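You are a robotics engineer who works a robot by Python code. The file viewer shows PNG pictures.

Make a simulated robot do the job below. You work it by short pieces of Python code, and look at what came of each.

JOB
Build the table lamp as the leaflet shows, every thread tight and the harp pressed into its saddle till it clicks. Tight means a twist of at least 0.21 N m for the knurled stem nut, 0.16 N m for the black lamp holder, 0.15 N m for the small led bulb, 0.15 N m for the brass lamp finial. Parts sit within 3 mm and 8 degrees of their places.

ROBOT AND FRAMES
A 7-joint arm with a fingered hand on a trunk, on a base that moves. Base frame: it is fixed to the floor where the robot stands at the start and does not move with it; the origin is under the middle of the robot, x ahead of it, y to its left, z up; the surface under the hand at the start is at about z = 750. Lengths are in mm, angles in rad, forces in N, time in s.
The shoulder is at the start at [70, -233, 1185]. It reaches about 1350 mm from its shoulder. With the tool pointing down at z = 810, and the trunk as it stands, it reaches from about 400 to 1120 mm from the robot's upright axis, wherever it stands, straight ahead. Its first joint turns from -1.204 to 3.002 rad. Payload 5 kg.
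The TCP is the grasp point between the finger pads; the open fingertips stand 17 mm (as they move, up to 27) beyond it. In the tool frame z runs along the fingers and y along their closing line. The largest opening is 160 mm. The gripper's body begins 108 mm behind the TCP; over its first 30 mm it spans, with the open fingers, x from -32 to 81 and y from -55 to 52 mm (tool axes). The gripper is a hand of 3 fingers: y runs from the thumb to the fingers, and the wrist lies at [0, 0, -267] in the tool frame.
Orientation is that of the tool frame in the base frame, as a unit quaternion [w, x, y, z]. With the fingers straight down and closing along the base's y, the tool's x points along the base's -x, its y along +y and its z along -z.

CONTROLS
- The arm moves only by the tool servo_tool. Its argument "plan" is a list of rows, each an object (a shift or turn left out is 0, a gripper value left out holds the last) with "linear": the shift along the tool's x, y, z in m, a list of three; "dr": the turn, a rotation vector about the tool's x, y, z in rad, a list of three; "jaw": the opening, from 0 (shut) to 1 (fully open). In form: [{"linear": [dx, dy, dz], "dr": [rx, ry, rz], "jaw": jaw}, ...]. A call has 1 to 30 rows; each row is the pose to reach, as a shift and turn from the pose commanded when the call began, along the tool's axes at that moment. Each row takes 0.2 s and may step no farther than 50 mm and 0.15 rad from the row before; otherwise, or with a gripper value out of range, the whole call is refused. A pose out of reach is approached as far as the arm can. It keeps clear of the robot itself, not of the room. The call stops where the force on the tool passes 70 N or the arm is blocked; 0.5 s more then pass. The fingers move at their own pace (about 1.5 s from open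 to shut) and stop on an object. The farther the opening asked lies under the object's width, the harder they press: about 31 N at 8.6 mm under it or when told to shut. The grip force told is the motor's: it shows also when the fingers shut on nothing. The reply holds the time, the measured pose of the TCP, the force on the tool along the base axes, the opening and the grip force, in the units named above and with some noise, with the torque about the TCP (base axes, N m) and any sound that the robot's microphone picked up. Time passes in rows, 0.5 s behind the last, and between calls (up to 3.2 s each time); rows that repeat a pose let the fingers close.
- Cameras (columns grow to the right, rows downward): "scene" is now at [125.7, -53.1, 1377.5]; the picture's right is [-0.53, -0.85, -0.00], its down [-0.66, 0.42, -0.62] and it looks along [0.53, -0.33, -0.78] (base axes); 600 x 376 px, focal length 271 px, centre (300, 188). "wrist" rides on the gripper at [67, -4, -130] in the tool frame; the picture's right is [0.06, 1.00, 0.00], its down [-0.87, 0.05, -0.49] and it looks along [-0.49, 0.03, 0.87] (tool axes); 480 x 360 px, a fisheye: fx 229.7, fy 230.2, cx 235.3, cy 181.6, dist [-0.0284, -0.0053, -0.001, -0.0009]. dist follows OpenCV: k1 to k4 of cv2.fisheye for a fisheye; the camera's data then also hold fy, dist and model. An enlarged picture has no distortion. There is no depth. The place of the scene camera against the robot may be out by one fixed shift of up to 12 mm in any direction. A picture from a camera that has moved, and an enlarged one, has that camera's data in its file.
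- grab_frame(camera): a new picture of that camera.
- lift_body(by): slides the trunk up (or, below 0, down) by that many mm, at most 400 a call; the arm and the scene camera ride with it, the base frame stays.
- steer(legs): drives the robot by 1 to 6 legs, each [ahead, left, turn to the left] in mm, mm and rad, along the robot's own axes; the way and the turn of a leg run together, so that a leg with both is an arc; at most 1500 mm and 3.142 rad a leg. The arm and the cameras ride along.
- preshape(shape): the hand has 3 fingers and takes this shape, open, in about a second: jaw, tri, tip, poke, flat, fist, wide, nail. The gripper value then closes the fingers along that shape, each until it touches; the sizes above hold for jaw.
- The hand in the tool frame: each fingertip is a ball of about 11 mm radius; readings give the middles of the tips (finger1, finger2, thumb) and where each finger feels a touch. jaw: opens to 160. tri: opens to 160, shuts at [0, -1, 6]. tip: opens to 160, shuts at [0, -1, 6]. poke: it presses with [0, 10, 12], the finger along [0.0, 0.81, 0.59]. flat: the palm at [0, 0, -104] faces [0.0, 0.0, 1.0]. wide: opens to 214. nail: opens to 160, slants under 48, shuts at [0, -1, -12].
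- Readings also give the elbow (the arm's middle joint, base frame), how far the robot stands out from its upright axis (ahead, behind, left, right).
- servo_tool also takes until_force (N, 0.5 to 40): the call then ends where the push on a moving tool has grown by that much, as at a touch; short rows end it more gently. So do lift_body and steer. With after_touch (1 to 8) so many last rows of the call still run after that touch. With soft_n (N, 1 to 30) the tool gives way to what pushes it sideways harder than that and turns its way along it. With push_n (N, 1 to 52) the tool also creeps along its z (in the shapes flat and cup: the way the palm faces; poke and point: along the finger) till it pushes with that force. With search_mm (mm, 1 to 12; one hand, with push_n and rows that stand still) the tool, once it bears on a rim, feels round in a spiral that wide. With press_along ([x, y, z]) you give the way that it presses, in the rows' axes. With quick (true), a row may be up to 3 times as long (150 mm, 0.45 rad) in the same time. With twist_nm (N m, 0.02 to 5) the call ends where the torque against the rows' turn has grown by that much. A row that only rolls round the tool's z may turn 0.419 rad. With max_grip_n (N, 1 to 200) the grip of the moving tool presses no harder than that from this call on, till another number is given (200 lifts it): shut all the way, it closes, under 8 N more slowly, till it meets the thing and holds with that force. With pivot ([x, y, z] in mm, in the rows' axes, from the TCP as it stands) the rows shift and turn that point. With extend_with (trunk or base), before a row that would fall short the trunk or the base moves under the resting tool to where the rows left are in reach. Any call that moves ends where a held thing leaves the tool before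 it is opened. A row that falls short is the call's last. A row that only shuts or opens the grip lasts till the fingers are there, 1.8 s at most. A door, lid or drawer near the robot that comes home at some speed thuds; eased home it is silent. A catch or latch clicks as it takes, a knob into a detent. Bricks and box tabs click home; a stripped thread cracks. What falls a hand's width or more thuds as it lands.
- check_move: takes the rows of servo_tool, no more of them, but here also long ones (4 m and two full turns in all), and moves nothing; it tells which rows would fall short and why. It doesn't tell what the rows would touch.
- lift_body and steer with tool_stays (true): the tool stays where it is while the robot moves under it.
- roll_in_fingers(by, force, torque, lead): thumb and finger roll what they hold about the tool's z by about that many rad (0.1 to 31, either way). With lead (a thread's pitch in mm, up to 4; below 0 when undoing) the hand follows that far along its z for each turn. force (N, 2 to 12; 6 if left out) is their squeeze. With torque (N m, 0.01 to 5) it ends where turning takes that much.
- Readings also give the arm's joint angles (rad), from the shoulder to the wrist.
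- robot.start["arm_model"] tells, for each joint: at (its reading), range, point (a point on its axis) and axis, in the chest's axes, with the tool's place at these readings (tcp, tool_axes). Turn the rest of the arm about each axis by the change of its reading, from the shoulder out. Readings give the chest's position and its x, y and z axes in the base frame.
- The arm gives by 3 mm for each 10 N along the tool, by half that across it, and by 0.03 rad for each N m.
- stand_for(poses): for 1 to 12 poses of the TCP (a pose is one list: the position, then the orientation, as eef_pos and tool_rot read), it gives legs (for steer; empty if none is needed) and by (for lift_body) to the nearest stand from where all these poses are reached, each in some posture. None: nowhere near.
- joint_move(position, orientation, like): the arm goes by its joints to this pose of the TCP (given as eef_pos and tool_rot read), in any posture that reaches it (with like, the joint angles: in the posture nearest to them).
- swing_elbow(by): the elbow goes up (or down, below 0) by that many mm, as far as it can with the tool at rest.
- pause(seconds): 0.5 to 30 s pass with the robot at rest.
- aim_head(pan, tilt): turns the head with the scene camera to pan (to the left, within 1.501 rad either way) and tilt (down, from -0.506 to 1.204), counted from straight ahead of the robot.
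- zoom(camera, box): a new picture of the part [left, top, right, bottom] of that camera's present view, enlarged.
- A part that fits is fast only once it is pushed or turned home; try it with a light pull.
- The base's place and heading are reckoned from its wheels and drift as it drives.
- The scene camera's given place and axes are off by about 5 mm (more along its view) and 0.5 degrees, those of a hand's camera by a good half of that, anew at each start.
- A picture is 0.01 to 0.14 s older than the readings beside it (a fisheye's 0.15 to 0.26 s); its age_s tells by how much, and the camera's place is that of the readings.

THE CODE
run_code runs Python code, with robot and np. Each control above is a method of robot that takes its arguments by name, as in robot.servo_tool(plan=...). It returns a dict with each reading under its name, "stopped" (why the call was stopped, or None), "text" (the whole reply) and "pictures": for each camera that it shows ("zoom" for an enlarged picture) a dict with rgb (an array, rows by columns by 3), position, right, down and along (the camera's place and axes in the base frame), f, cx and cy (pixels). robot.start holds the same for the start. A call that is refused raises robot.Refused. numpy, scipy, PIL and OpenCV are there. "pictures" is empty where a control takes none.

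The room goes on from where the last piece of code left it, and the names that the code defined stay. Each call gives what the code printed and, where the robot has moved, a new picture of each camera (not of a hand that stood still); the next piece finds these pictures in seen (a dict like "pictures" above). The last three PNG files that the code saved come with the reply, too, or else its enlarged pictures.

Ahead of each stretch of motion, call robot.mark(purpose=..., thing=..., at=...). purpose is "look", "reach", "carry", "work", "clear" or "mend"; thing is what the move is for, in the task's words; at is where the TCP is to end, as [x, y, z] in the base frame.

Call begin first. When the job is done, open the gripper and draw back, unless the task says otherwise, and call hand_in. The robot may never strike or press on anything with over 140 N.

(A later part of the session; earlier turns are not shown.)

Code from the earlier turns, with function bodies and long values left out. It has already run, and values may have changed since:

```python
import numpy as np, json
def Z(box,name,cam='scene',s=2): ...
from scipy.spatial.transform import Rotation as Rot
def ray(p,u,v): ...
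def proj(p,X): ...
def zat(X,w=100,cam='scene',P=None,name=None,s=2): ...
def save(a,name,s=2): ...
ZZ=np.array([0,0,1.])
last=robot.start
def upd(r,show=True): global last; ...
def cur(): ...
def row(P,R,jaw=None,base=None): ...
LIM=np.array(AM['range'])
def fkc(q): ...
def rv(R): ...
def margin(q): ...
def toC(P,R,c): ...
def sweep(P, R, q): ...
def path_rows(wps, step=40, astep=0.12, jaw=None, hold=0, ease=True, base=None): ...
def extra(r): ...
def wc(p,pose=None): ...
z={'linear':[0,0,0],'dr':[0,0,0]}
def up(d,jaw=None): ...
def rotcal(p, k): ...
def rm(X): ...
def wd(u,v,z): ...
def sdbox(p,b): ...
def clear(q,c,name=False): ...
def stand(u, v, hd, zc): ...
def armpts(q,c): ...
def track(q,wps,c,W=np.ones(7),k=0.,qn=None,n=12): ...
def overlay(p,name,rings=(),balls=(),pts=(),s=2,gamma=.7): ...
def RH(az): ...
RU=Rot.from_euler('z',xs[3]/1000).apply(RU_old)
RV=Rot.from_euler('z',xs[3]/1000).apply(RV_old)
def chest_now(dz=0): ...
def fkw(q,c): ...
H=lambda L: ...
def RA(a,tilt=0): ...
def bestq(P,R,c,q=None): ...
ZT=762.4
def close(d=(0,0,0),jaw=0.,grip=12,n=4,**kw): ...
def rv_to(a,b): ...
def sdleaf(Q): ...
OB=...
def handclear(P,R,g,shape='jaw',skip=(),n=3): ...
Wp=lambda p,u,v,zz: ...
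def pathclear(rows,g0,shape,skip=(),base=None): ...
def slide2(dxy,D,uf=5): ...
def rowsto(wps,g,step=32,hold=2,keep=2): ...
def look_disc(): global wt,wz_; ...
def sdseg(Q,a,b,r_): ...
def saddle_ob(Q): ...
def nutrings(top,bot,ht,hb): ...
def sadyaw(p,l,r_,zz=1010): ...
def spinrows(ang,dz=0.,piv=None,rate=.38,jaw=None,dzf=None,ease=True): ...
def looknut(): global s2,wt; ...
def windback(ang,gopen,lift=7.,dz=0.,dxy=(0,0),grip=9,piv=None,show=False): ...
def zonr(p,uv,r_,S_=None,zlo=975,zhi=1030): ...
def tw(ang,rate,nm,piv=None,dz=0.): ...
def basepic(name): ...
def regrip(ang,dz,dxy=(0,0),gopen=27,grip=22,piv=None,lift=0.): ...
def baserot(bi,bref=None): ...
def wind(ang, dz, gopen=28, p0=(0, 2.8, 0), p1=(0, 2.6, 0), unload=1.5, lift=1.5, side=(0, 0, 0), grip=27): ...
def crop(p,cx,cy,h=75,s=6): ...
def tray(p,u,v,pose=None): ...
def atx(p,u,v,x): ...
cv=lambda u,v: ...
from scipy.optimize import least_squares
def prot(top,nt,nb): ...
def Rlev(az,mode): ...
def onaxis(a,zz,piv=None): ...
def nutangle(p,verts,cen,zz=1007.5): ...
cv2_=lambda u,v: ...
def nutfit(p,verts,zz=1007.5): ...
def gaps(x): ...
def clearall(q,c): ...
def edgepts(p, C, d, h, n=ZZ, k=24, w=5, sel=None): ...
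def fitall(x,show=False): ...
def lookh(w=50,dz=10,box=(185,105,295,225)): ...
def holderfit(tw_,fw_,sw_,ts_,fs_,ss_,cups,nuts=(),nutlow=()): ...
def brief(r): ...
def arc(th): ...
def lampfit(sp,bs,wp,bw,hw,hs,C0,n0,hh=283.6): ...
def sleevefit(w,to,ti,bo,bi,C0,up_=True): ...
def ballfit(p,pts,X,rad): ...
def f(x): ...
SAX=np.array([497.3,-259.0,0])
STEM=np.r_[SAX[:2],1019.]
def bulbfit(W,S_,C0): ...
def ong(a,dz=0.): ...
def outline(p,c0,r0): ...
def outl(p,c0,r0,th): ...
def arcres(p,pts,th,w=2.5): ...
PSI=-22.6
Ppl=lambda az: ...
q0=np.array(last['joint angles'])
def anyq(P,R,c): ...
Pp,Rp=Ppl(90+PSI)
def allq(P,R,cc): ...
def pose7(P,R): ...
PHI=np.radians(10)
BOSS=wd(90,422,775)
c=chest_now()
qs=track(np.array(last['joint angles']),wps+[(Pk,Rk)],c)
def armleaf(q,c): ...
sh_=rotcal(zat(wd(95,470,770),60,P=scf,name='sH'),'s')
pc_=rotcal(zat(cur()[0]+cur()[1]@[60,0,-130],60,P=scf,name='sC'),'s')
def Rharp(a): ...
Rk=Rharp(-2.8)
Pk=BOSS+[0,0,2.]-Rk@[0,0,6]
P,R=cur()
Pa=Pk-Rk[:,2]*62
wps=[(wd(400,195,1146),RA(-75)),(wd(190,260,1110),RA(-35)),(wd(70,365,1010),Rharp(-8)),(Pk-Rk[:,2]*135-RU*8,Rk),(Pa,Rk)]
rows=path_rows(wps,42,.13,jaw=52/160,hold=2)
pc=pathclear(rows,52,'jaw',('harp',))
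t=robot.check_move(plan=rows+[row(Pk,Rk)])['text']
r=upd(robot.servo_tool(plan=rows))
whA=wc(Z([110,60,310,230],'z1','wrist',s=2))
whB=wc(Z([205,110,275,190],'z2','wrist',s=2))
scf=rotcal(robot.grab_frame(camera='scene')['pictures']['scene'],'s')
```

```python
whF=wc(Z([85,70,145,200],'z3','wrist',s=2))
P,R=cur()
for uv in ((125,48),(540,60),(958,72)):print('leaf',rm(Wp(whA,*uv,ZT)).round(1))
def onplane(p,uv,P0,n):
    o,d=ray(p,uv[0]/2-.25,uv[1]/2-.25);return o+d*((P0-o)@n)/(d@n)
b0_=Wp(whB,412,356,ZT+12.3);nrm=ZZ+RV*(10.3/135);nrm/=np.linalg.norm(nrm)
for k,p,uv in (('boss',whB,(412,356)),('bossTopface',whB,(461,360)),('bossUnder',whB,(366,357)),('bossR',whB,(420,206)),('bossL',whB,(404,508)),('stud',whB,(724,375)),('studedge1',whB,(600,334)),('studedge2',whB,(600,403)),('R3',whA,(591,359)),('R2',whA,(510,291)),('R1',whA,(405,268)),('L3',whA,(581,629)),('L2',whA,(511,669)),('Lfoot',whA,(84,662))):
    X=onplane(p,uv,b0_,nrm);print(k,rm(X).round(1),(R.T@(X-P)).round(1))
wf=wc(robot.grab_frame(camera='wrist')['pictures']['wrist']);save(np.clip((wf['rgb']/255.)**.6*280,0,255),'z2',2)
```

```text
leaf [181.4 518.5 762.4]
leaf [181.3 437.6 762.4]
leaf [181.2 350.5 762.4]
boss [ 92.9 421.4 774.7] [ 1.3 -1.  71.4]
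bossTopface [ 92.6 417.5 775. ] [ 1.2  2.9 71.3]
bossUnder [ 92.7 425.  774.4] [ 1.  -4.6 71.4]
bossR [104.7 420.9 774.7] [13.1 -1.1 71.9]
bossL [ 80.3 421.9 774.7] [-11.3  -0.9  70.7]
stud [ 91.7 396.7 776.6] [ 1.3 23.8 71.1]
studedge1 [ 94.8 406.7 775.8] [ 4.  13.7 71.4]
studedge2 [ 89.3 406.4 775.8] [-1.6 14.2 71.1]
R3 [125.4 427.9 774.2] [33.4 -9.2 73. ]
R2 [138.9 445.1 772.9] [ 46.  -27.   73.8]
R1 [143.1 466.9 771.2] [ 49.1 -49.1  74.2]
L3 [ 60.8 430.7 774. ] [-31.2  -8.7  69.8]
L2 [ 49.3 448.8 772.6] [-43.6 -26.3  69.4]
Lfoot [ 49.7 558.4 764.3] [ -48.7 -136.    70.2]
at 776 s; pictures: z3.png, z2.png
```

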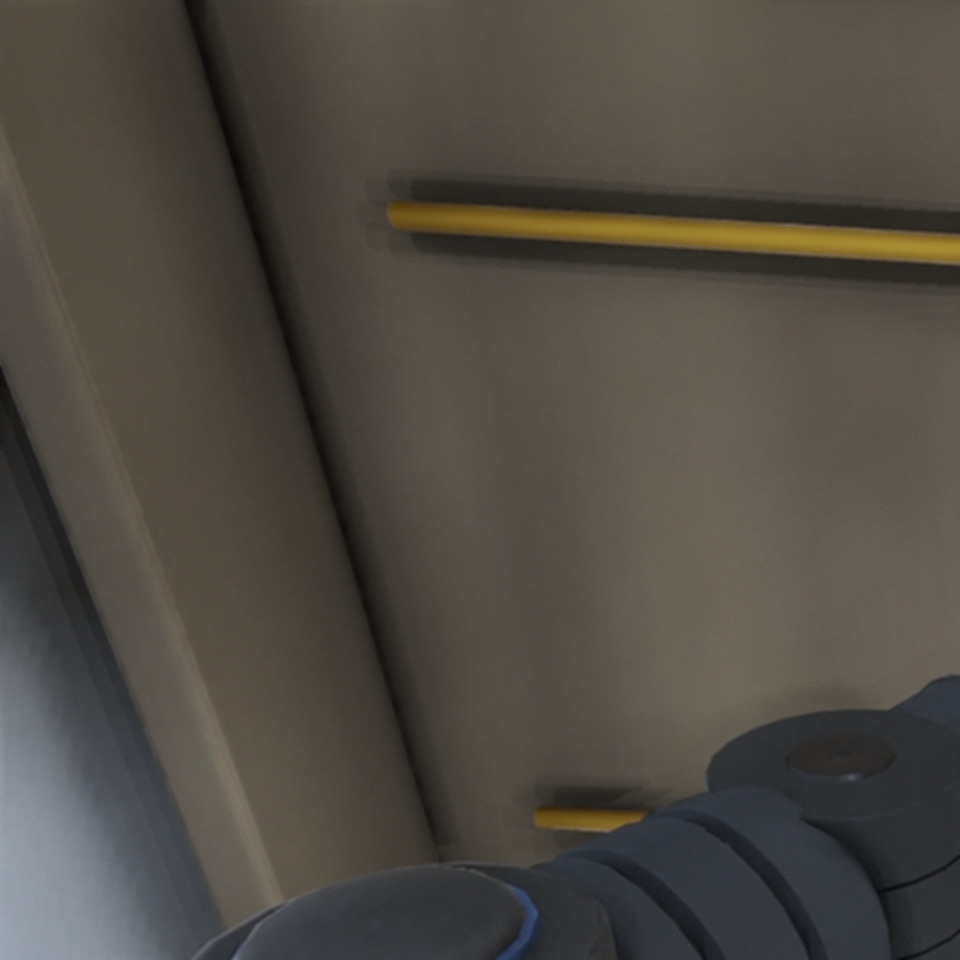

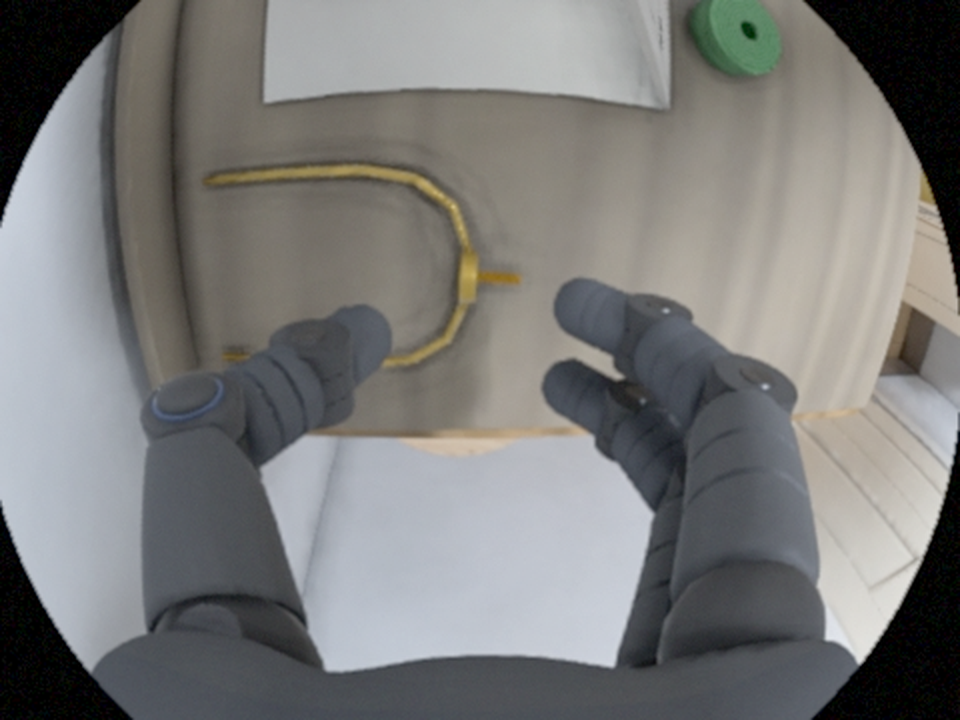

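```python
FR=onplane(whF,(390,215),b0_,nrm);FL=onplane(whF,(536,818),b0_,nrm);print(rm(FR),rm(FL),np.linalg.norm(FR-FL))
BC=(onplane(whB,(420,206),b0_,nrm)+onplane(whB,(404,508),b0_,nrm))/2
e=BC-(FR+FL)/2;HL=np.linalg.norm(e);e/=HL;w_=(FR-FL)/np.linalg.norm(FR-FL);print('length',HL,'skew',np.degrees(e@w_),'axis az',np.degrees(np.arctan2(e@RV,e@RU)))
def Rh_(phi):
    xt=w_-e*(w_@e);xt/=np.linalg.norm(xt);return np.stack([xt,e,np.cross(xt,e)],1)@Rot.from_euler('y',phi,degrees=True).as_matrix()
Rk=Rh_(5);print(np.degrees(rv(R.T@Rk)))
Pk=BC-Rk@[-.6,-.3,9.]
print(Pk,handclear(Pk,Rk,28,'jaw',('harp',)))
rows=path_rows([(Pk-Rk[:,2]*25,Rk),(Pk-Rk[:,2]*5,Rk)],24,.03,jaw=34/160,hold=2);rows[0]['jaw']=42/160
t=robot.check_move(plan=rows+[row(Pk+Rk[:,2]*3,Rk)])['text'];print(t);assert 'every row is in reach' in t
r=upd(robot.servo_tool(plan=rows));extra(r)
whB=wc(Z([195,125,285,215],'z2','wrist',s=2));save(np.clip((whB['rgb']/255.)**.6*280,0,255),'z2',2)
scf=rotcal(robot.grab_frame(camera='scene')['pictures']['scene'],'s')
sh_=rotcal(zat(wd(110,422,850),80,P=scf,name='sH'),'s');save(np.clip((sh_['rgb']/255.)**.7*280,0,255),'sH',2)
```

```text
[146.7  554.1  764.58] [ 49.95 558.17 764.27] 96.8417099545898
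length 135.23607818861439 skew -0.06712421221231703 axis az -92.48933625438333
[-0.53  2.17 -0.4 ]
[ 940.08 -150.33  783.71] [(10.2, 'leaflet'), (75.9, 'back'), (97.5, 'wall')]
every row is in reach
fingertips at the last pose, as now bent (base frame): [[904.0, -136.0, 778.0], [925.0, -114.0, 776.0], [966.0, -179.0, 773.0]]
t 778.0 stop None pos [941.3, -150.2, 788.4] az 223.8 tilt -5.4 roll 4.5 F [-0.1, 0.0, 1.4] T [-0.01, -0.01, -0.02] gap 34.9 grip 0.0
     {'mean force': [-0.03, 0.03, -0.21], 'fingertips': [[14.5, 26.8, 6.1], [-14.8, 27.0, 6.4], [0.1, -28.4, 4.6]], 'joint angles': [1.449, -0.248, -2.304, 0.588, -1.157, 0.522, -0.391], 'elbow': [572.0, -133.4, 1319.5], "joints allow a turn about the tool's z of": [3.84, -2.793]}
['mean force: [-0.03, 0.03, -0.21]', "joints allow a turn about the tool's z of: [3.84, -2.793]"]
at 778 s; pictures: scene, wrist, z2.png, sH.png
```

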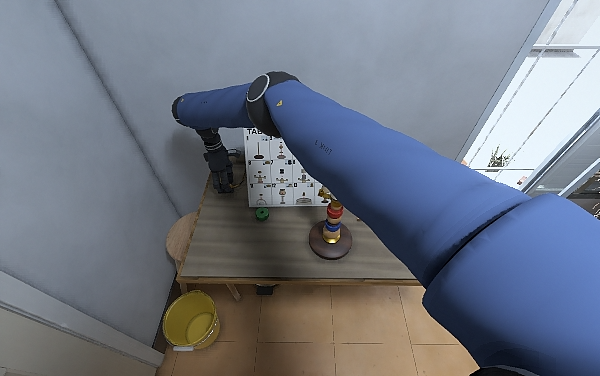

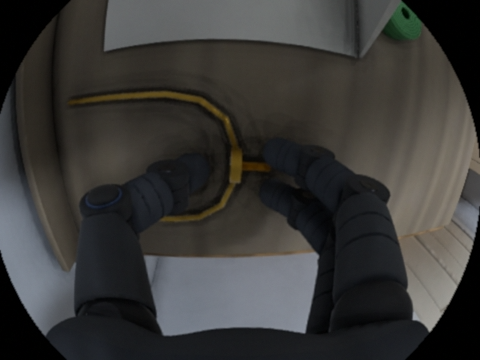

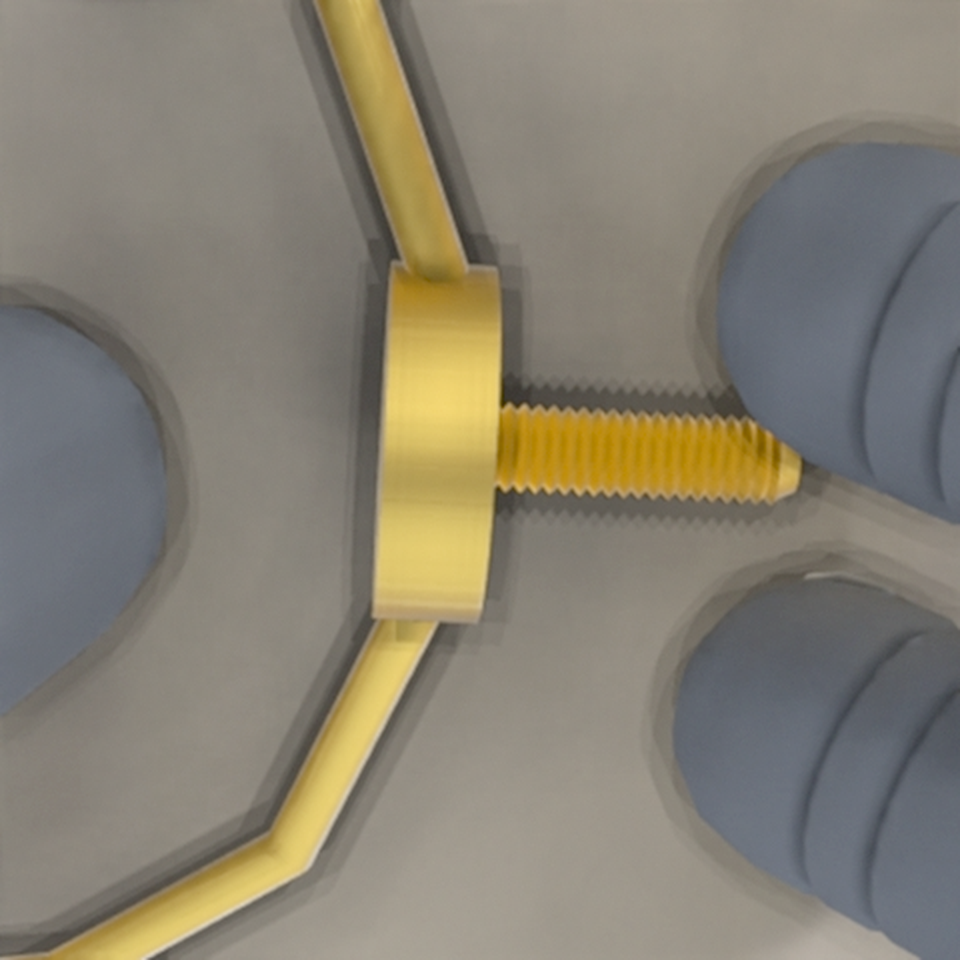

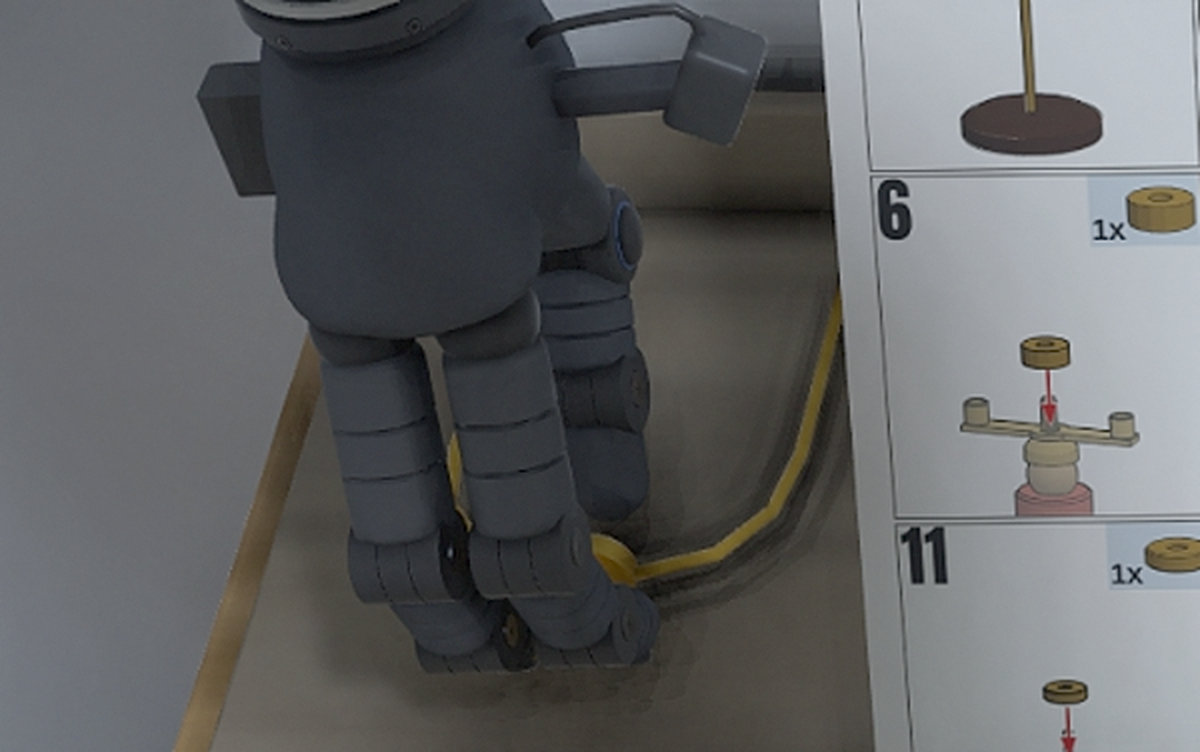

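```python
P,R=cur()
a_=onplane(whB,(444,265),BC,nrm);b_=onplane(whB,(426,620),BC,nrm);print(np.linalg.norm(a_-b_),R.T@((a_+b_)/2-P),'stud',R.T@(onplane(whB,(650,455),BC,nrm)-P))
for pts,tip in (([(718,300),(740,215),(800,160),(860,143),(745,395),(800,455)],(14.5,26.8,6.1)),([(674,730),(695,655),(750,598),(810,578),(690,805),(740,870)],(-14.8,27,6.4))):
    rr=least_squares(lambda x:ballfit(whB,pts,P+R@np.r_[x[:2],tip[2]],x[2]),[tip[0],tip[1],10.5]);print(rr.x.round(1),np.abs(rr.fun).max().round(1))
```

```text
25.56064980574011 [ 0.18  0.16 13.82] stud [ 0.54 14.75 13.9 ]
[15.3 27.  10.3] 1.9
[-16.5  28.9  11.2] 0.7
at 778 s; pictures: none, as the robot has not moved
```

```python
rows=[dict(linear=[.0005,.0003,k/1000],dr=[0,0,0],jaw=24/160) for k in (1.5,3,4,5,6,7)]
r=upd(robot.servo_tool(plan=rows,until_force=2));extra(r)
touched=bool(r['stopped'])
r=close((0,0,-.7 if touched else 0),grip=20,n=5);extra(r)
whC=wc(Z([195,125,285,215],'z2','wrist',s=2));save(np.clip((whC['rgb']/255.)**.6*280,0,255),'z2',2)
whD=wc(Z([50,70,290,250],'z1','wrist',s=2));save(np.clip((whD['rgb']/255.)**.6*280,0,255),'z1',2)
```

```text
t 779.9 stop stopped in row 6: the force on the tool changed by as much as was asked; the commanded pose now lies on the row's line, as far along as the tool got pos [941.0, -151.1, 783.7] az 223.8 tilt -5.4 roll 4.5 F [-0.3, 0.7, 1.6] T [-0.01, -0.03, -0.05] gap 23.0 grip 0.0
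     {'fingertips': [[14.9, 21.8, 6.1], [-15.6, 23.4, 5.9], [0.4, -24.1, 5.7]], 'touch': [None, None, [-6.9, -27.1, 19.1]], 'joint angles': [1.442, -0.25, -2.309, 0.578, -1.155, 0.524, -0.393], 'elbow': [571.2, -129.2, 1315.9], "joints allow a turn about the tool's z of": [3.665, -2.793], 'stopped in row 6': "the force on the tool changed by as much as was asked; the commanded pose now lies on the row's line, as far along as the tool got"}
['touch: [-, -, [-6.9, -27.1, 19.1]]', "joints allow a turn about the tool's z of: [3.665, -2.793]", "stopped in row 6: the force on the tool changed by as much as was asked; the commanded pose now lies on the row's line, as far along as the tool got"]
t 781.8 stop None pos [939.9, -151.3, 784.2] az 223.8 tilt -5.4 roll 4.5 F [0.3, -0.4, 0.1] T [0.03, 0.04, 0.03] gap 1.2 grip 13.9
     {'mean force': [-0.08, -0.02, 0.29], 'fingertips': [[14.5, 10.9, 6.1], [-14.9, 12.5, 5.3], [-0.6, -10.0, 4.0]], 'touch': [[9.0, 7.1, 8.0], [-11.7, 7.3, 7.2], [-0.4, -0.9, 5.0]], 'joint angles': [1.443, -0.246, -2.306, 0.583, -1.155, 0.524, -0.393], 'elbow': [574.8, -129.4, 1313.3], "joints allow a turn about the tool's z of": [3.665, -2.793]}
['mean force: [-0.08, -0.02, 0.29]', 'touch: [[9.0, 7.1, 8.0], [-11.7, 7.3, 7.2], [-0.4, -0.9, 5.0]]', "joints allow a turn about the tool's z of: [3.665, -2.793]"]
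at 782 s; pictures: scene, wrist, z2.png, z1.png
```

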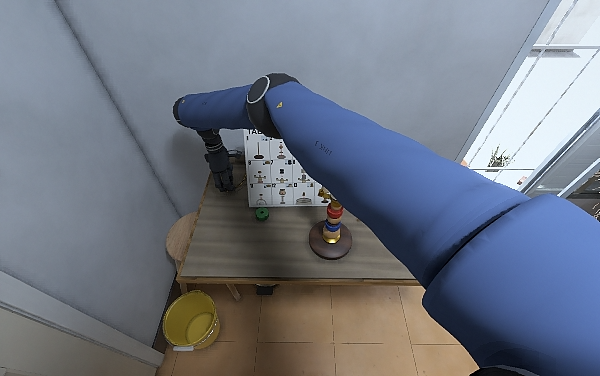

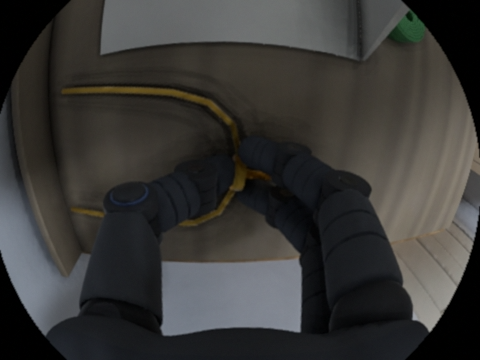

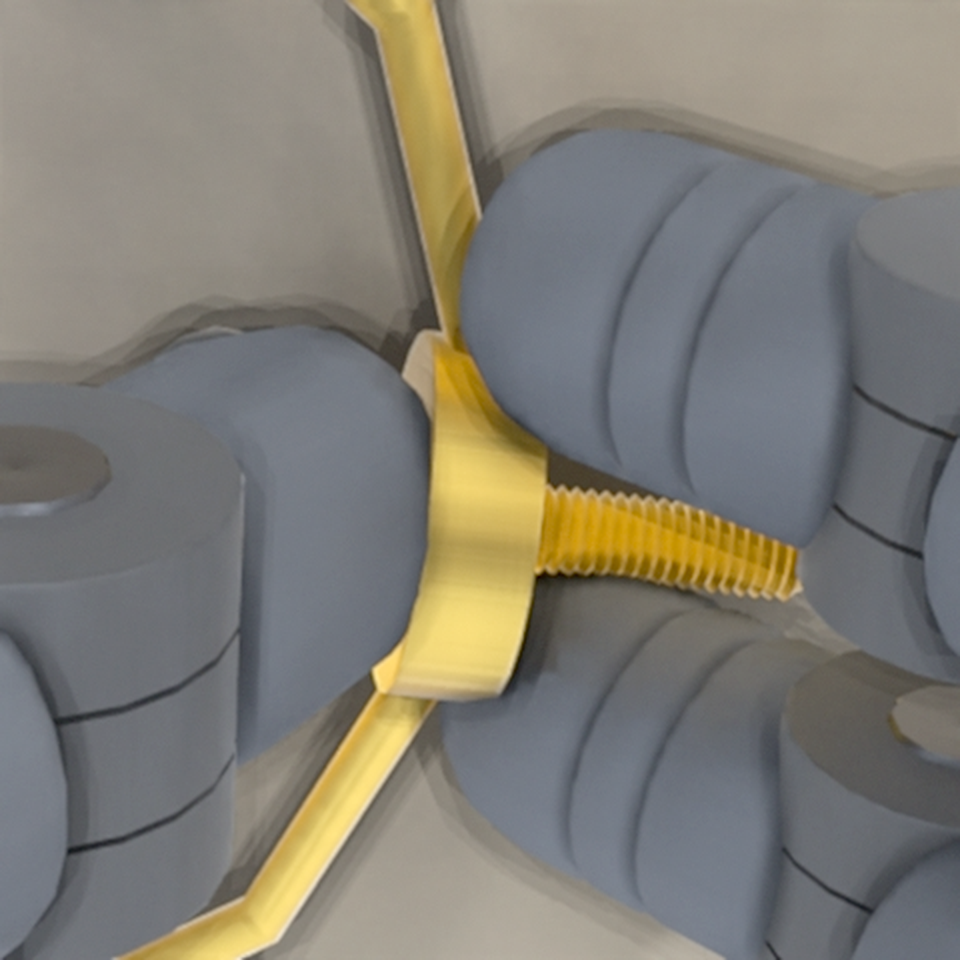

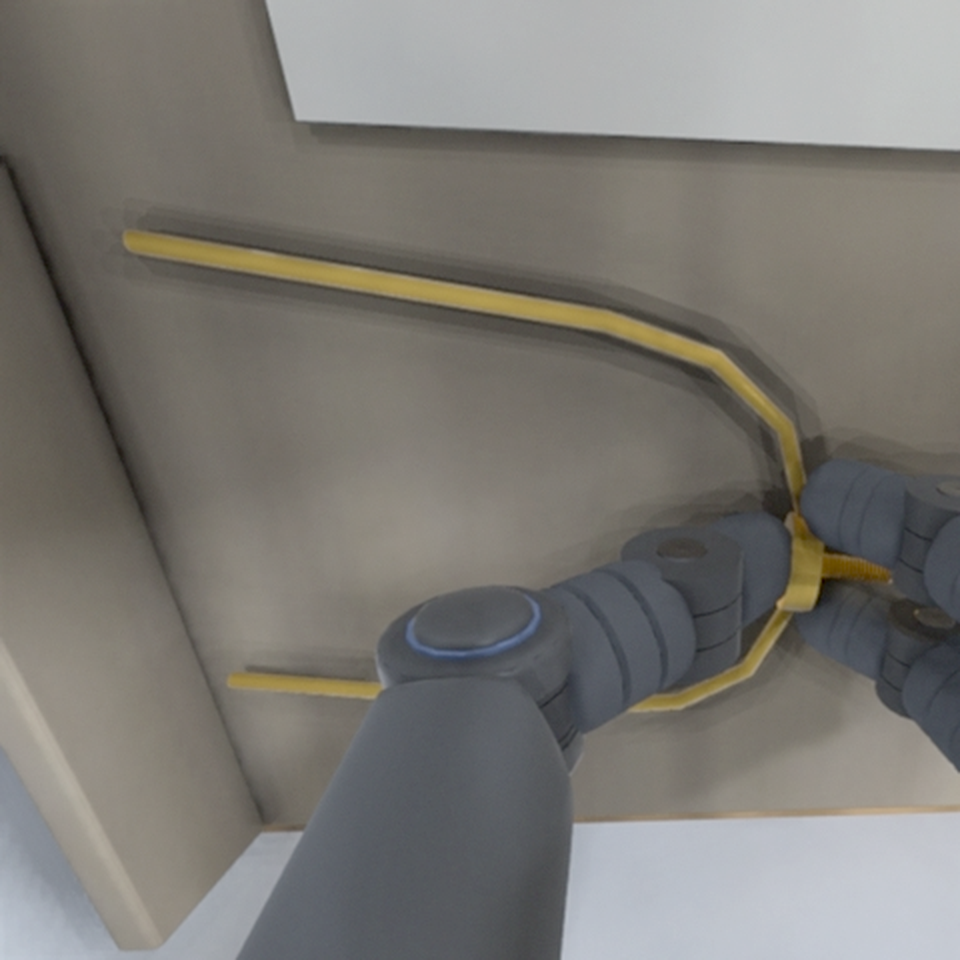

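```python
robot.mark(purpose='carry',thing='harp',at=[float(v) for v in Pp])
P,R=cur();dirn=-R[:,2]*[1,1,1];dirn=dirn-RV*(dirn@RV)
rows=[dict(z,jaw=0.)]+[dict(row(P+dirn*k,R),jaw=0.) for k in (2,6,13,22,30)]+[dict(row(P+dirn*33,R),jaw=0.)]*2
r=upd(robot.servo_tool(plan=rows));extra(r)
whC2=wc(Z([195,125,285,215],'z2','wrist',s=2));save(np.clip((whC2['rgb']/255.)**.6*280,0,255),'z2',2)
whD2=wc(Z([50,70,290,250],'z1','wrist',s=2));save(np.clip((whD2['rgb']/255.)**.6*280,0,255),'z1',2)
```

```text
t 783.5 stop None pos [942.7, -149.4, 816.3] az 223.8 tilt -5.4 roll 4.5 F [-0.7, 0.0, -0.7] T [0.03, 0.02, -0.01] gap 1.3 grip 19.9
     {'fingertips': [[14.5, 10.9, 6.1], [-14.9, 12.5, 5.3], [-0.6, -10.0, 4.0]], 'touch': [[8.4, 7.2, 6.3], [-12.5, 6.2, 7.1], [-0.7, -1.0, 4.8]], 'joint angles': [1.492, -0.223, -2.269, 0.649, -1.18, 0.508, -0.379], 'elbow': [572.2, -147.4, 1342.3], "joints allow a turn about the tool's z of": [3.84, -2.793]}
['touch: [[8.4, 7.2, 6.3], [-12.5, 6.2, 7.1], [-0.7, -1.0, 4.8]]', "joints allow a turn about the tool's z of: [3.84, -2.793]"]
at 784 s; pictures: scene, wrist, z2.png, z1.png
```

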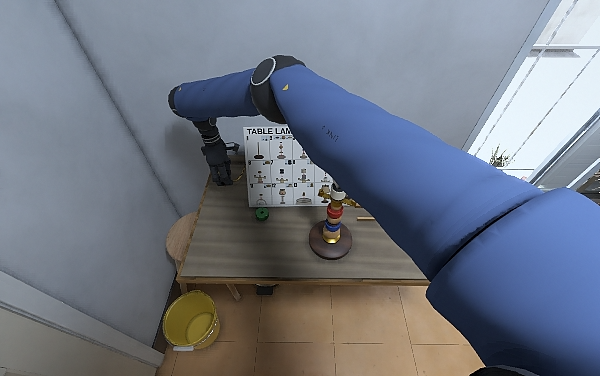

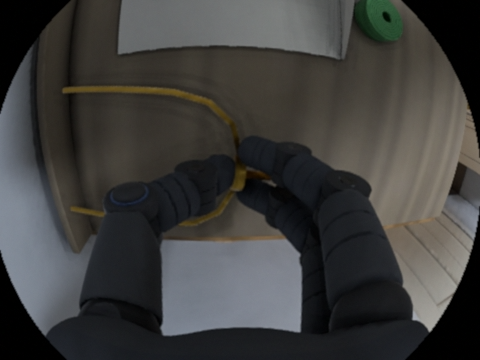

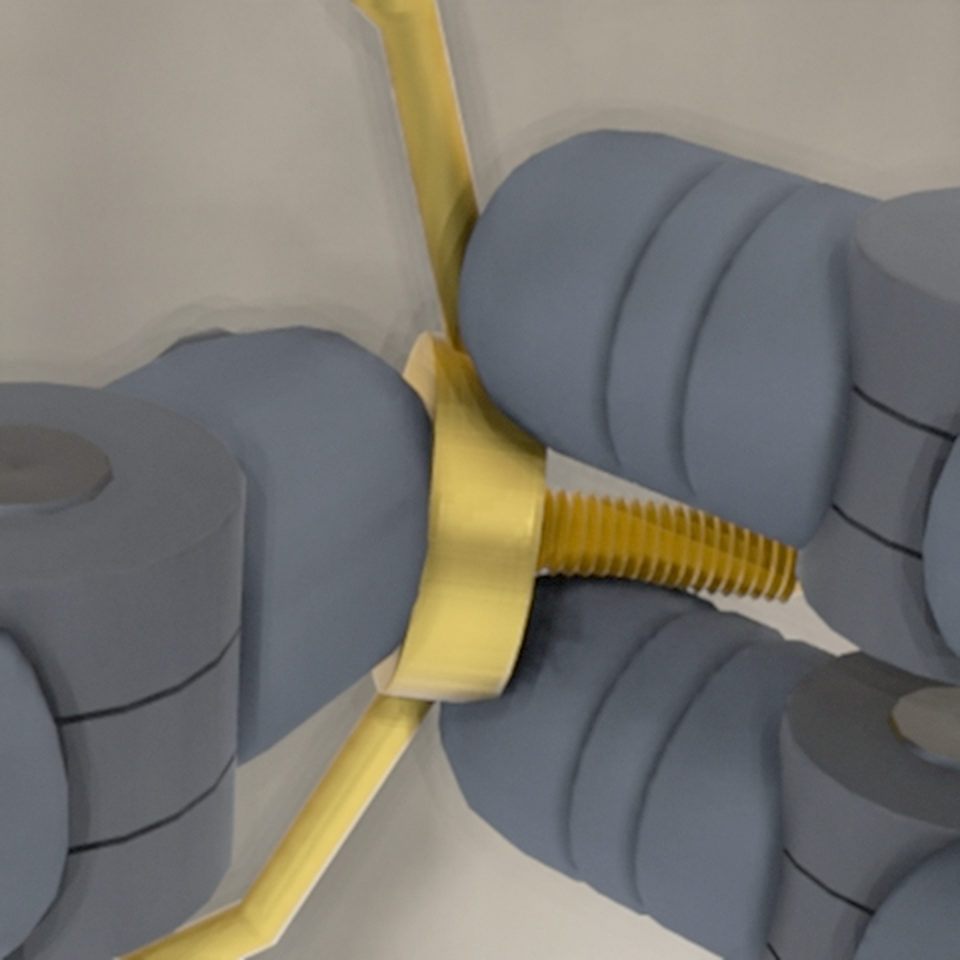

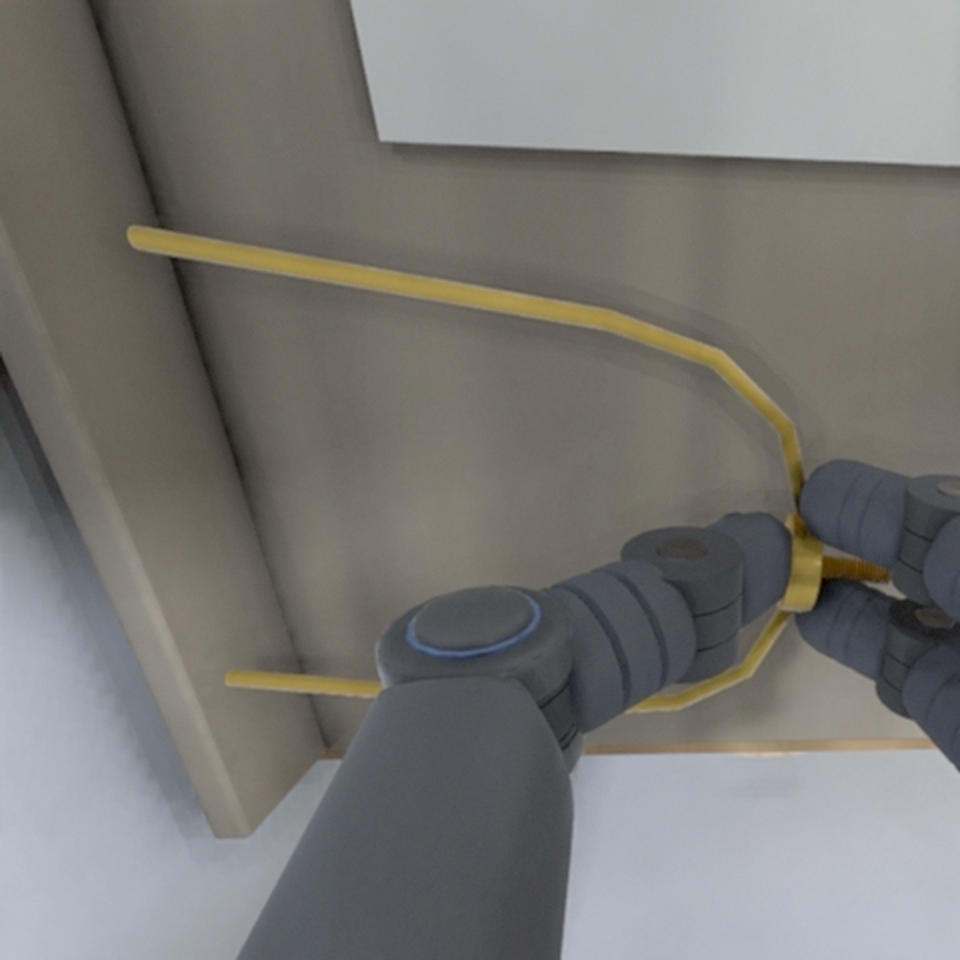

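```python
HP=dict(R3=(32.3,-8,0),R2=(44.8,-25.7,0),R1=(48.3,-48,0),RF=(48.4,-135.2,0),L3=(-32.3,-8,0),L2=(-44.8,-25.7,0),L1=(-48.3,-48,0),LF=(-48.4,-135.2,0),stud=(0,24.8,0),s10=(0,10,0))
def harpfit(obs,x0=(0,3,8,0,0,0),show=True):
    P,R=cur()
    def f(x):
        Rr=Rot.from_rotvec(np.array(x[3:6])/100).as_matrix();out=[]
        for p,k,uv in obs:out+=list(proj(p,P+R@(x[:3]+Rr@np.array(HP[k])))[0]-H([uv])[0])
        return out
    rr=least_squares(f,np.array(x0,float));x=rr.x;Rr=Rot.from_rotvec(x[3:6]/100).as_matrix()
    if show:print('boss',x[:3].round(1),'rot deg',np.degrees(x[3:6]/100).round(1),'res',rr.fun.round(1),'feet',(x[:3]+Rr@HP['RF']).round(1),(x[:3]+Rr@HP['LF']).round(1))
    return x[:3],Rr
obs=[(whD2,'RF',(128,236)),(whD2,'LF',(227,679)),(whD2,'R1',(607,320)),(whD2,'R2',(718,358)),(whD2,'R3',(788,428)),(whD2,'L3',(749,671)),(whD2,'L2',(680,704))]
HB,HR=harpfit(obs)
def harppts(P,R):
    L=[np.array(HP[k]) for k in ('RF','R1','R2','R3','L3','L2','L1','LF')];S=[a+(b-a)*s for a,b in zip(L[:-1],L[1:]) for s in np.linspace(0,1,6)]
    return P+(HB+np.array(S)@HR.T)@R.T
def sdleaf(Q):
    t=np.clip((Q[:,2]-ZT)/268,0,1);vv=333+t*65
    return np.linalg.norm(np.stack([np.maximum(np.maximum(180-Q[:,0],Q[:,0]-603),0),np.maximum(vv-Q[:,1],0)+np.maximum(Q[:,1]-(520-t*110),0),np.maximum(Q[:,2]-1032,0)],1),axis=1)
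OB['leaflet']=sdleaf;OB.pop('harp',None)
OB['board']=lambda Q:sdbox(Q,([-20,31,690],[945,600,ZT]))
def allclear(P,R,g=1):
    Q=rm(harppts(P,R));h=min((round(float(f(Q).min())-2),'harp-'+k) for k,f in OB.items());return min(h,handclear(P,R,g,n=1)[0])
def harppose(zb,back=0.,psi=None):
    psi=np.radians(PSI if psi is None else psi);wv=-(np.cos(psi)*RU+np.sin(psi)*RV);Rw=np.stack([wv,ZZ,np.cross(wv,ZZ)],1);Rt=Rw@HR.T
    return np.r_[SAX[:2],zb]-Rw[:,2]*back-Rt@HB,Rt
Pq,Rq=harppose(1011+135+14,90);print(rm(Pq),'hand az',np.degrees(np.arctan2(Rq[:,2]@RV,Rq[:,2]@RU)),Rq[:,2],Rq[:,1])
Pf,Rf=harppose(1135)
for st in ((372,-662,100.6),(330,-662,100.6),(372,-620,100.6)):
  for zc in (1404,1480,1540):
    cc=stand(*st,zc);out=[]
    for Px,Rx in ((Pq,Rq),(Pf,Rf)):
        sol=allq(Px,Rx,cc);q=max(sol,key=margin);out.append((round(margin(q),2),q.round(2).tolist(),clear(q,cc,True)))
    print(st,zc,out)
```

```text
boss [-2.2  1.7  7.9] rot deg [ 4.4 -5.5  6.1] res [-0.3  0.5  0.2 -0.2  1.5  0.2 -0.8 -0.8  0.2 -0.2  0.1  0.1 -1.1  0.3] feet [  60.5 -127.4    3.2] [ -35.2 -137.4   -6.5]
[ 437.84   86.67 1157.56] hand az 73.18110444591302 [ 0.49 -0.87  0.07] [0.06 0.12 0.99]
(372, -662, 100.6) 1404 [(np.float64(0.25), [0.08, 0.01, -0.57, 2.26, 1.16, -0.33, -0.75], (38, 'self')), (np.float64(0.4), [0.13, 0.06, -0.44, 2.12, 1.02, -0.4, -0.57], (51, 'ours'))]
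(372, -662, 100.6) 1480 [(np.float64(0.35), [-0.02, 0.03, -0.54, 2.17, 1.06, -0.24, -0.58], (20, 'self')), (np.float64(0.45), [0.04, 0.05, -0.4, 2.02, 0.93, -0.28, -0.44], (51, 'ours'))]
(372, -662, 100.6) 1540 [(np.float64(0.4), [-0.09, 0.0, -0.48, 2.08, 0.96, -0.15, -0.48], (-7, 'self')), (np.float64(0.48), [0.01, 0.08, -0.42, 1.93, 0.92, -0.21, -0.33], (51, 'ours'))]
(330, -662, 100.6) 1404 [(np.float64(0.21), [0.07, 0.1, -0.54, 2.3, 1.17, -0.39, -0.71], (76, 'self')), (np.float64(0.37), [0.12, 0.15, -0.42, 2.15, 1.02, -0.45, -0.51], (51, 'ours'))]
(330, -662, 100.6) 1480 [(np.float64(0.31), [-0.04, 0.11, -0.51, 2.2, 1.07, -0.29, -0.53], (53, 'self')), (np.float64(0.46), [0.03, 0.13, -0.38, 2.05, 0.93, -0.33, -0.38], (51, 'ours'))]
(330, -662, 100.6) 1540 [(np.float64(0.4), [-0.11, 0.08, -0.46, 2.11, 0.97, -0.19, -0.43], (28, 'self')), (np.float64(0.54), [-0.0, 0.16, -0.4, 1.96, 0.92, -0.25, -0.27], (51, 'ours'))]
(372, -620, 100.6) 1404 [(np.float64(0.18), [0.06, 0.06, -0.67, 2.33, 1.27, -0.29, -0.79], (44, 'self')), (np.float64(0.32), [0.11, 0.13, -0.54, 2.19, 1.14, -0.39, -0.6], (51, 'ours'))]
(372, -620, 100.6) 1480 [(np.float64(0.28), [-0.04, 0.1, -0.65, 2.23, 1.18, -0.21, -0.6], (30, 'self')), (np.float64(0.42), [0.01, 0.12, -0.5, 2.09, 1.04, -0.28, -0.45], (51, 'ours'))]
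(372, -620, 100.6) 1540 [(np.float64(0.38), [-0.12, 0.07, -0.59, 2.14, 1.08, -0.13, -0.48], (6, 'self')), (np.float64(0.48), [-0.05, 0.08, -0.44, 2.0, 0.95, -0.18, -0.36], (45, 'self'))]
at 784 s; pictures: none, as the robot has not moved
```

```python
P,R=cur();q1=np.array(last['joint angles']);c=chest_now()
lift_wps=[(P+dirn*80,R),(wd(72,385,1000),R),(wd(85,300,1090),RA(-3)),(wd(150,200,1130),RA(-3))]
rows=path_rows(lift_wps,40,.12);print(len(rows),[allclear(P+R@np.array(rw['linear'])*1000,R@Rot.from_rotvec(rw['dr']).as_matrix()) for rw in rows])
qs=track(q1,lift_wps,c);qa=qs[-1];print(qa.round(2),margin(qa))
cc=stand(330,-662,100.6,1480)
sol=allq(Pq,Rq,cc);sol=sorted(sol,key=lambda q:-margin(q))[:3]
for qb in sol:
    print('goal',qb.round(2),round(margin(qb),2))
    pa,_=fkw(qa,cc);dev=0
    for s in np.linspace(0,1,11):
        q=qa+(qb-qa)*s;p,Rr=fkw(q,cc);d=(Pq-pa)/np.linalg.norm(Pq-pa);dv=np.linalg.norm(np.cross(p-pa,d));dev=max(dev,dv)
        if qb is sol[0]:print(' ',round(s,1),rm(p).round(),'zt',np.round([Rr[:,2]@RU,Rr[:,2]@RV,Rr[2,2]],1),'yt',np.round([Rr[:,1]@RU,Rr[:,1]@RV,Rr[2,1]],1),allclear(p,Rr),clear(q,cc,True),round(dv))
    print(' dev',dev)
```

```text
13 [(15.3, 'leaflet'), (22.5, 'leaflet'), (29.9, 'leaflet'), (48, 'harp-leaflet'), (51, 'harp-leaflet'), (52, 'harp-leaflet'), (49, 'harp-leaflet'), (52, 'harp-leaflet'), (62, 'harp-leaflet'), (75, 'harp-leaflet'), (95, 'harp-leaflet'), (112, 'harp-leaflet'), (118, 'harp-leaflet')]
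[ 1.91  0.22 -1.83  1.81 -1.31  0.28  0.25] 0.1584987297985292
goal [-0.04  0.11 -0.51  2.2   1.07 -0.29 -0.53] 0.31
  0.0 [ 106.  -11. 1208.] zt [-0.  0. -1.] yt [-0.1 -1.  -0. ] (301, 'harp-lamp') (330, 'ours') 0
  0.1 [ -18. -113. 1170.] zt [-0.3 -0.2 -0.9] yt [ 0.2 -1.   0.2] (364, 'harp-board') (292, 'ours') 87
  0.2 [-120. -211. 1196.] zt [-0.6 -0.4 -0.7] yt [ 0.3 -0.9  0.2] (393, 'harp-board') (296, 'ours') 139
  0.3 [-189. -273. 1272.] zt [-0.8 -0.5 -0.4] yt [ 0.4 -0.9  0.2] (505, 'harp-board') (237, 'ours') 169
  0.4 [-217. -279. 1372.] zt [-0.9 -0.4 -0. ] yt [ 0.4 -0.9  0.3] (588.2, 'board') (147, 'ours') 198
  0.5 [-200. -226. 1462.] zt [-0.9 -0.2  0.3] yt [ 0.4 -0.9  0.3] (614.9, 'lamp') (97, 'ours') 234
  0.6 [-136. -128. 1511.] zt [-0.8  0.1  0.6] yt [ 0.2 -0.9  0.4] (564.2, 'lamp') (120, 'ours') 265
  0.7 [ -30.  -15. 1498.] zt [-0.6  0.4  0.7] yt [ 0.1 -0.8  0.6] (479.9, 'lamp') (194, 'ours') 270
  0.8 [ 110.   77. 1423.] zt [-0.3  0.7  0.6] yt [-0.  -0.6  0.8] (368, 'harp-lamp') (173, 'self') 233
  0.9 [ 271.  117. 1301.] zt [-0.   0.9  0.4] yt [-0.1 -0.4  0.9] (146, 'harp-lamp') (108, 'self') 142
  1.0 [ 438.   87. 1158.] zt [0.3 1.  0.1] yt [-0.1 -0.   1. ] (46, 'harp-saddle') (53, 'self') 0
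 dev 270.49676924050954
goal [-0.07  0.04 -0.44  2.21  0.97 -0.27 -0.55] 0.31
 dev 285.9117414634837
goal [-0.1  -0.04 -0.37  2.21  0.87 -0.25 -0.57] 0.3
 dev 303.6552759689276
at 784 s; pictures: none, as the robot has not moved
```

```python
import time
def manifold(P,R,cc,qs_):
    Pc,Rc=toC(P,R,cc);out=[]
    for s in qs_:
        if out and min(np.abs(np.array(out)[:,:6]-s[:6]).max(1))<.35:continue
        out+=sweep(Pc,Rc,s)
    return out
def plan(path,cc,qa,mmin=.12):
    layer=[(0.,qa,None)];layers=[layer]
    for P_,R_ in path:
        cand=[]
        for q in manifold(P_,R_,cc,[l[1] for l in sorted(layer,key=lambda l:l[0])]):
            m=margin(q)
            if m<mmin or clear(q,cc)<15:continue
            best=None
            for l in layer:
                d=np.abs(q-l[1]);
                if d.max()>.6:continue
                cst=l[0]+(d**2).sum()+.1*max(0,.35-m)
                if best is None or cst<best[0]:best=(cst,q,l)
            if best:cand.append(best)
        if not cand:return None,len(layers)
        layer=cand;layers.append(layer)
    l=min(layer,key=lambda l:l[0]-margin(l[1]));out=[];cst=l[0]
    while l:out.append(l[1]);l=l[2]
    return out[::-1],cst
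pa,Ra=fkw(qa,cc)
def mkpath(sg,mid,n=16,lead=1.):
    # roll about the tool's axis and pitch up together
    rel=Ra.T@Rq;zq=Rq[:,2];sw=Rot.from_rotvec(rv_to(Ra[:,2],zq));tw_=rv((sw.as_matrix()@Ra).T@Rq)[2]
    if np.sign(tw_)!=sg:tw_+=sg*2*np.pi
    out=[]
    for s in np.linspace(0,1,n+1)[1:]:
        p=(1-s)**2*pa+2*s*(1-s)*mid+s*s*Pq;k=min(1,s/.9)
        out.append((p,Rot.from_rotvec(sw.as_rotvec()*k**lead).as_matrix()@Ra@Rot.from_euler('z',tw_*k).as_matrix()))
    return out
res={}
for sg in (1,-1):
    for mid in ((250,0,1220),(250,-100,1120),(200,50,1330)):
        t0=time.time();path=mkpath(sg,wd(*mid));qs,cst=plan(path,cc,qa);res[sg,mid]=(path,qs)
        print(sg,mid,None if qs is None else round(min(margin(q) for q in qs[1:]),2),cst,min(allclear(*p_) for p_ in path),round(time.time()-t0))
        if qs:print(np.array(qs[::2]).round(2))
```

```text
1 (250, 0, 1220) None 9 (46, 'harp-saddle') 1
1 (250, -100, 1120) None 8 (46, 'harp-saddle') 0
1 (200, 50, 1330) None 9 (46, 'harp-saddle') 1
-1 (250, 0, 1220) None 9 (46, 'harp-saddle') 1
-1 (250, -100, 1120) None 8 (46, 'harp-saddle') 0
-1 (200, 50, 1330) None 10 (46, 'harp-saddle') 1
at 784 s; pictures: none, as the robot has not moved
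```

```python
qb=sol[0];N=12
def optpath(qa,qb,cc,wdev=1/90.,N=12):
    pa=fkw(qa,cc)[0];pb=fkw(qb,cc)[0];S=np.linspace(0,1,N+2)[1:-1];Q0=np.array([qa+(qb-qa)*s for s in S])
    def f(x):
        Q=np.vstack([qa,x.reshape(-1,7),qb]);F=[fkw(q,cc) for q in Q];Pp_=np.array([f_[0] for f_ in F]);out=[np.diff(Q,axis=0).ravel()*1.5,np.diff(Pp_,axis=0).ravel()*wdev]
        out.append(np.array([np.linalg.norm(rv(F[i][1].T@F[i+1][1])) for i in range(N+1)])*1.5)
        out.append(np.maximum(.25-np.minimum(Q[1:-1]-LIM[:,0],LIM[:,1]-Q[1:-1]),0).ravel()*6)
        out.append(np.maximum(1130-Pp_[1:-1,2],0)/60)
        out.append(np.maximum(np.linspace(330,100,N)-np.linalg.norm((Pp_[1:-1]-SAX)[:,:2],axis=1),0)/60)
        return np.concatenate(out)
    rr=least_squares(f,Q0.ravel(),max_nfev=25);return np.vstack([qa,rr.x.reshape(-1,7),qb])
t0=time.time();Qo=optpath(qa,qb,cc);print(time.time()-t0)
for q in Qo:
    p,Rr=fkw(q,cc);print(q.round(2),rm(p).round(),'zt',np.round([Rr[:,2]@RU,Rr[:,2]@RV,Rr[2,2]],1),'yt',np.round([Rr[:,1]@RU,Rr[:,1]@RV,Rr[2,1]],1),allclear(p,Rr),clear(q,cc,True),'elbow',rm(fkc(q)[2][3]@cc[1].T+cc[0]).round())
```

```text
9.95098090171814
[ 1.91  0.22 -1.83  1.81 -1.31  0.28  0.25] [ 106.  -11. 1208.] zt [-0.  0. -1.] yt [-0.1 -1.  -0. ] (301, 'harp-lamp') (330, 'ours') elbow [ 526.  -21. 1661.]
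[ 1.78  0.43 -1.71  1.9  -1.18  0.18  0.24] [ 124.    4. 1200.] zt [-0.3 -0.  -1. ] yt [-0.1 -1.   0.1] (270, 'harp-lamp') (313, 'ours') elbow [ 642.  -11. 1590.]
[ 1.63  0.62 -1.6   1.97 -1.04  0.1   0.21] [ 142.   17. 1193.] zt [-0.5 -0.  -0.9] yt [-0.2 -1.   0.1] (245, 'harp-lamp') (285, 'ours') elbow [ 743.  -30. 1511.]
[ 1.45  0.78 -1.48  2.04 -0.86  0.02  0.17] [ 161.   30. 1186.] zt [-0.7  0.  -0.7] yt [-0.2 -1.   0.2] (220, 'harp-saddle') (249, 'ours') elbow [ 824.  -70. 1436.]
[ 1.24  0.9  -1.36  2.09 -0.66 -0.05  0.12] [ 182.   41. 1181.] zt [-0.8  0.1 -0.6] yt [-0.3 -0.9  0.3] (195, 'harp-saddle') (210, 'ours') elbow [ 883. -122. 1370.]
[ 1.02  0.98 -1.25  2.13 -0.44 -0.11  0.06] [ 204.   51. 1177.] zt [-0.9  0.2 -0.4] yt [-0.4 -0.9  0.3] (172, 'harp-saddle') (172, 'ours') elbow [ 923. -176. 1316.]
[ 0.8   1.01 -1.14  2.16 -0.21 -0.16  0.01] [ 227.   60. 1173.] zt [-0.9  0.4 -0.2] yt [-0.4 -0.8  0.4] (151, 'harp-saddle') (140, 'ours') elbow [ 947. -228. 1269.]
[ 0.58  1.01 -1.03  2.18  0.02 -0.21 -0.06] [ 251.   69. 1170.] zt [-0.9  0.5 -0.1] yt [-0.5 -0.7  0.5] (124, 'harp-lamp') (117, 'ours') elbow [ 954. -276. 1222.]
[ 0.38  0.95 -0.93  2.19  0.25 -0.25 -0.12] [ 277.   76. 1168.] zt [-0.8  0.7  0. ] yt [-0.5 -0.6  0.6] (85, 'harp-lamp') (105, 'ours') elbow [ 945. -323. 1167.]
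[ 0.21  0.84 -0.83  2.2   0.46 -0.27 -0.2 ] [ 306.   81. 1166.] zt [-0.6  0.8  0.1] yt [-0.5 -0.5  0.7] (52, 'harp-lamp') (105, 'ours') elbow [ 916. -373. 1104.]
[ 0.08  0.69 -0.74  2.21  0.64 -0.29 -0.29] [ 337.   85. 1164.] zt [-0.4  0.9  0.2] yt [-0.5 -0.4  0.8] (33, 'harp-lamp') (113, 'ours') elbow [ 863. -427. 1039.]
[ 0.    0.51 -0.67  2.21  0.8  -0.29 -0.37] [ 370.   87. 1162.] zt [-0.2  1.   0.2] yt [-0.4 -0.3  0.9] (37, 'harp-lamp') (122, 'ours') elbow [ 786. -476.  982.]
[-0.04  0.31 -0.59  2.21  0.94 -0.29 -0.45] [ 403.   88. 1160.] zt [0.1 1.  0.2] yt [-0.3 -0.1  1. ] (34, 'harp-saddle') (121, 'self') elbow [ 690. -513.  941.]
[-0.04  0.11 -0.51  2.2   1.07 -0.29 -0.53] [ 438.   87. 1158.] zt [0.3 1.  0.1] yt [-0.1 -0.   1. ] (46, 'harp-saddle') (53, 'self') elbow [ 584. -531.  921.]
at 784 s; pictures: none, as the robot has not moved
```

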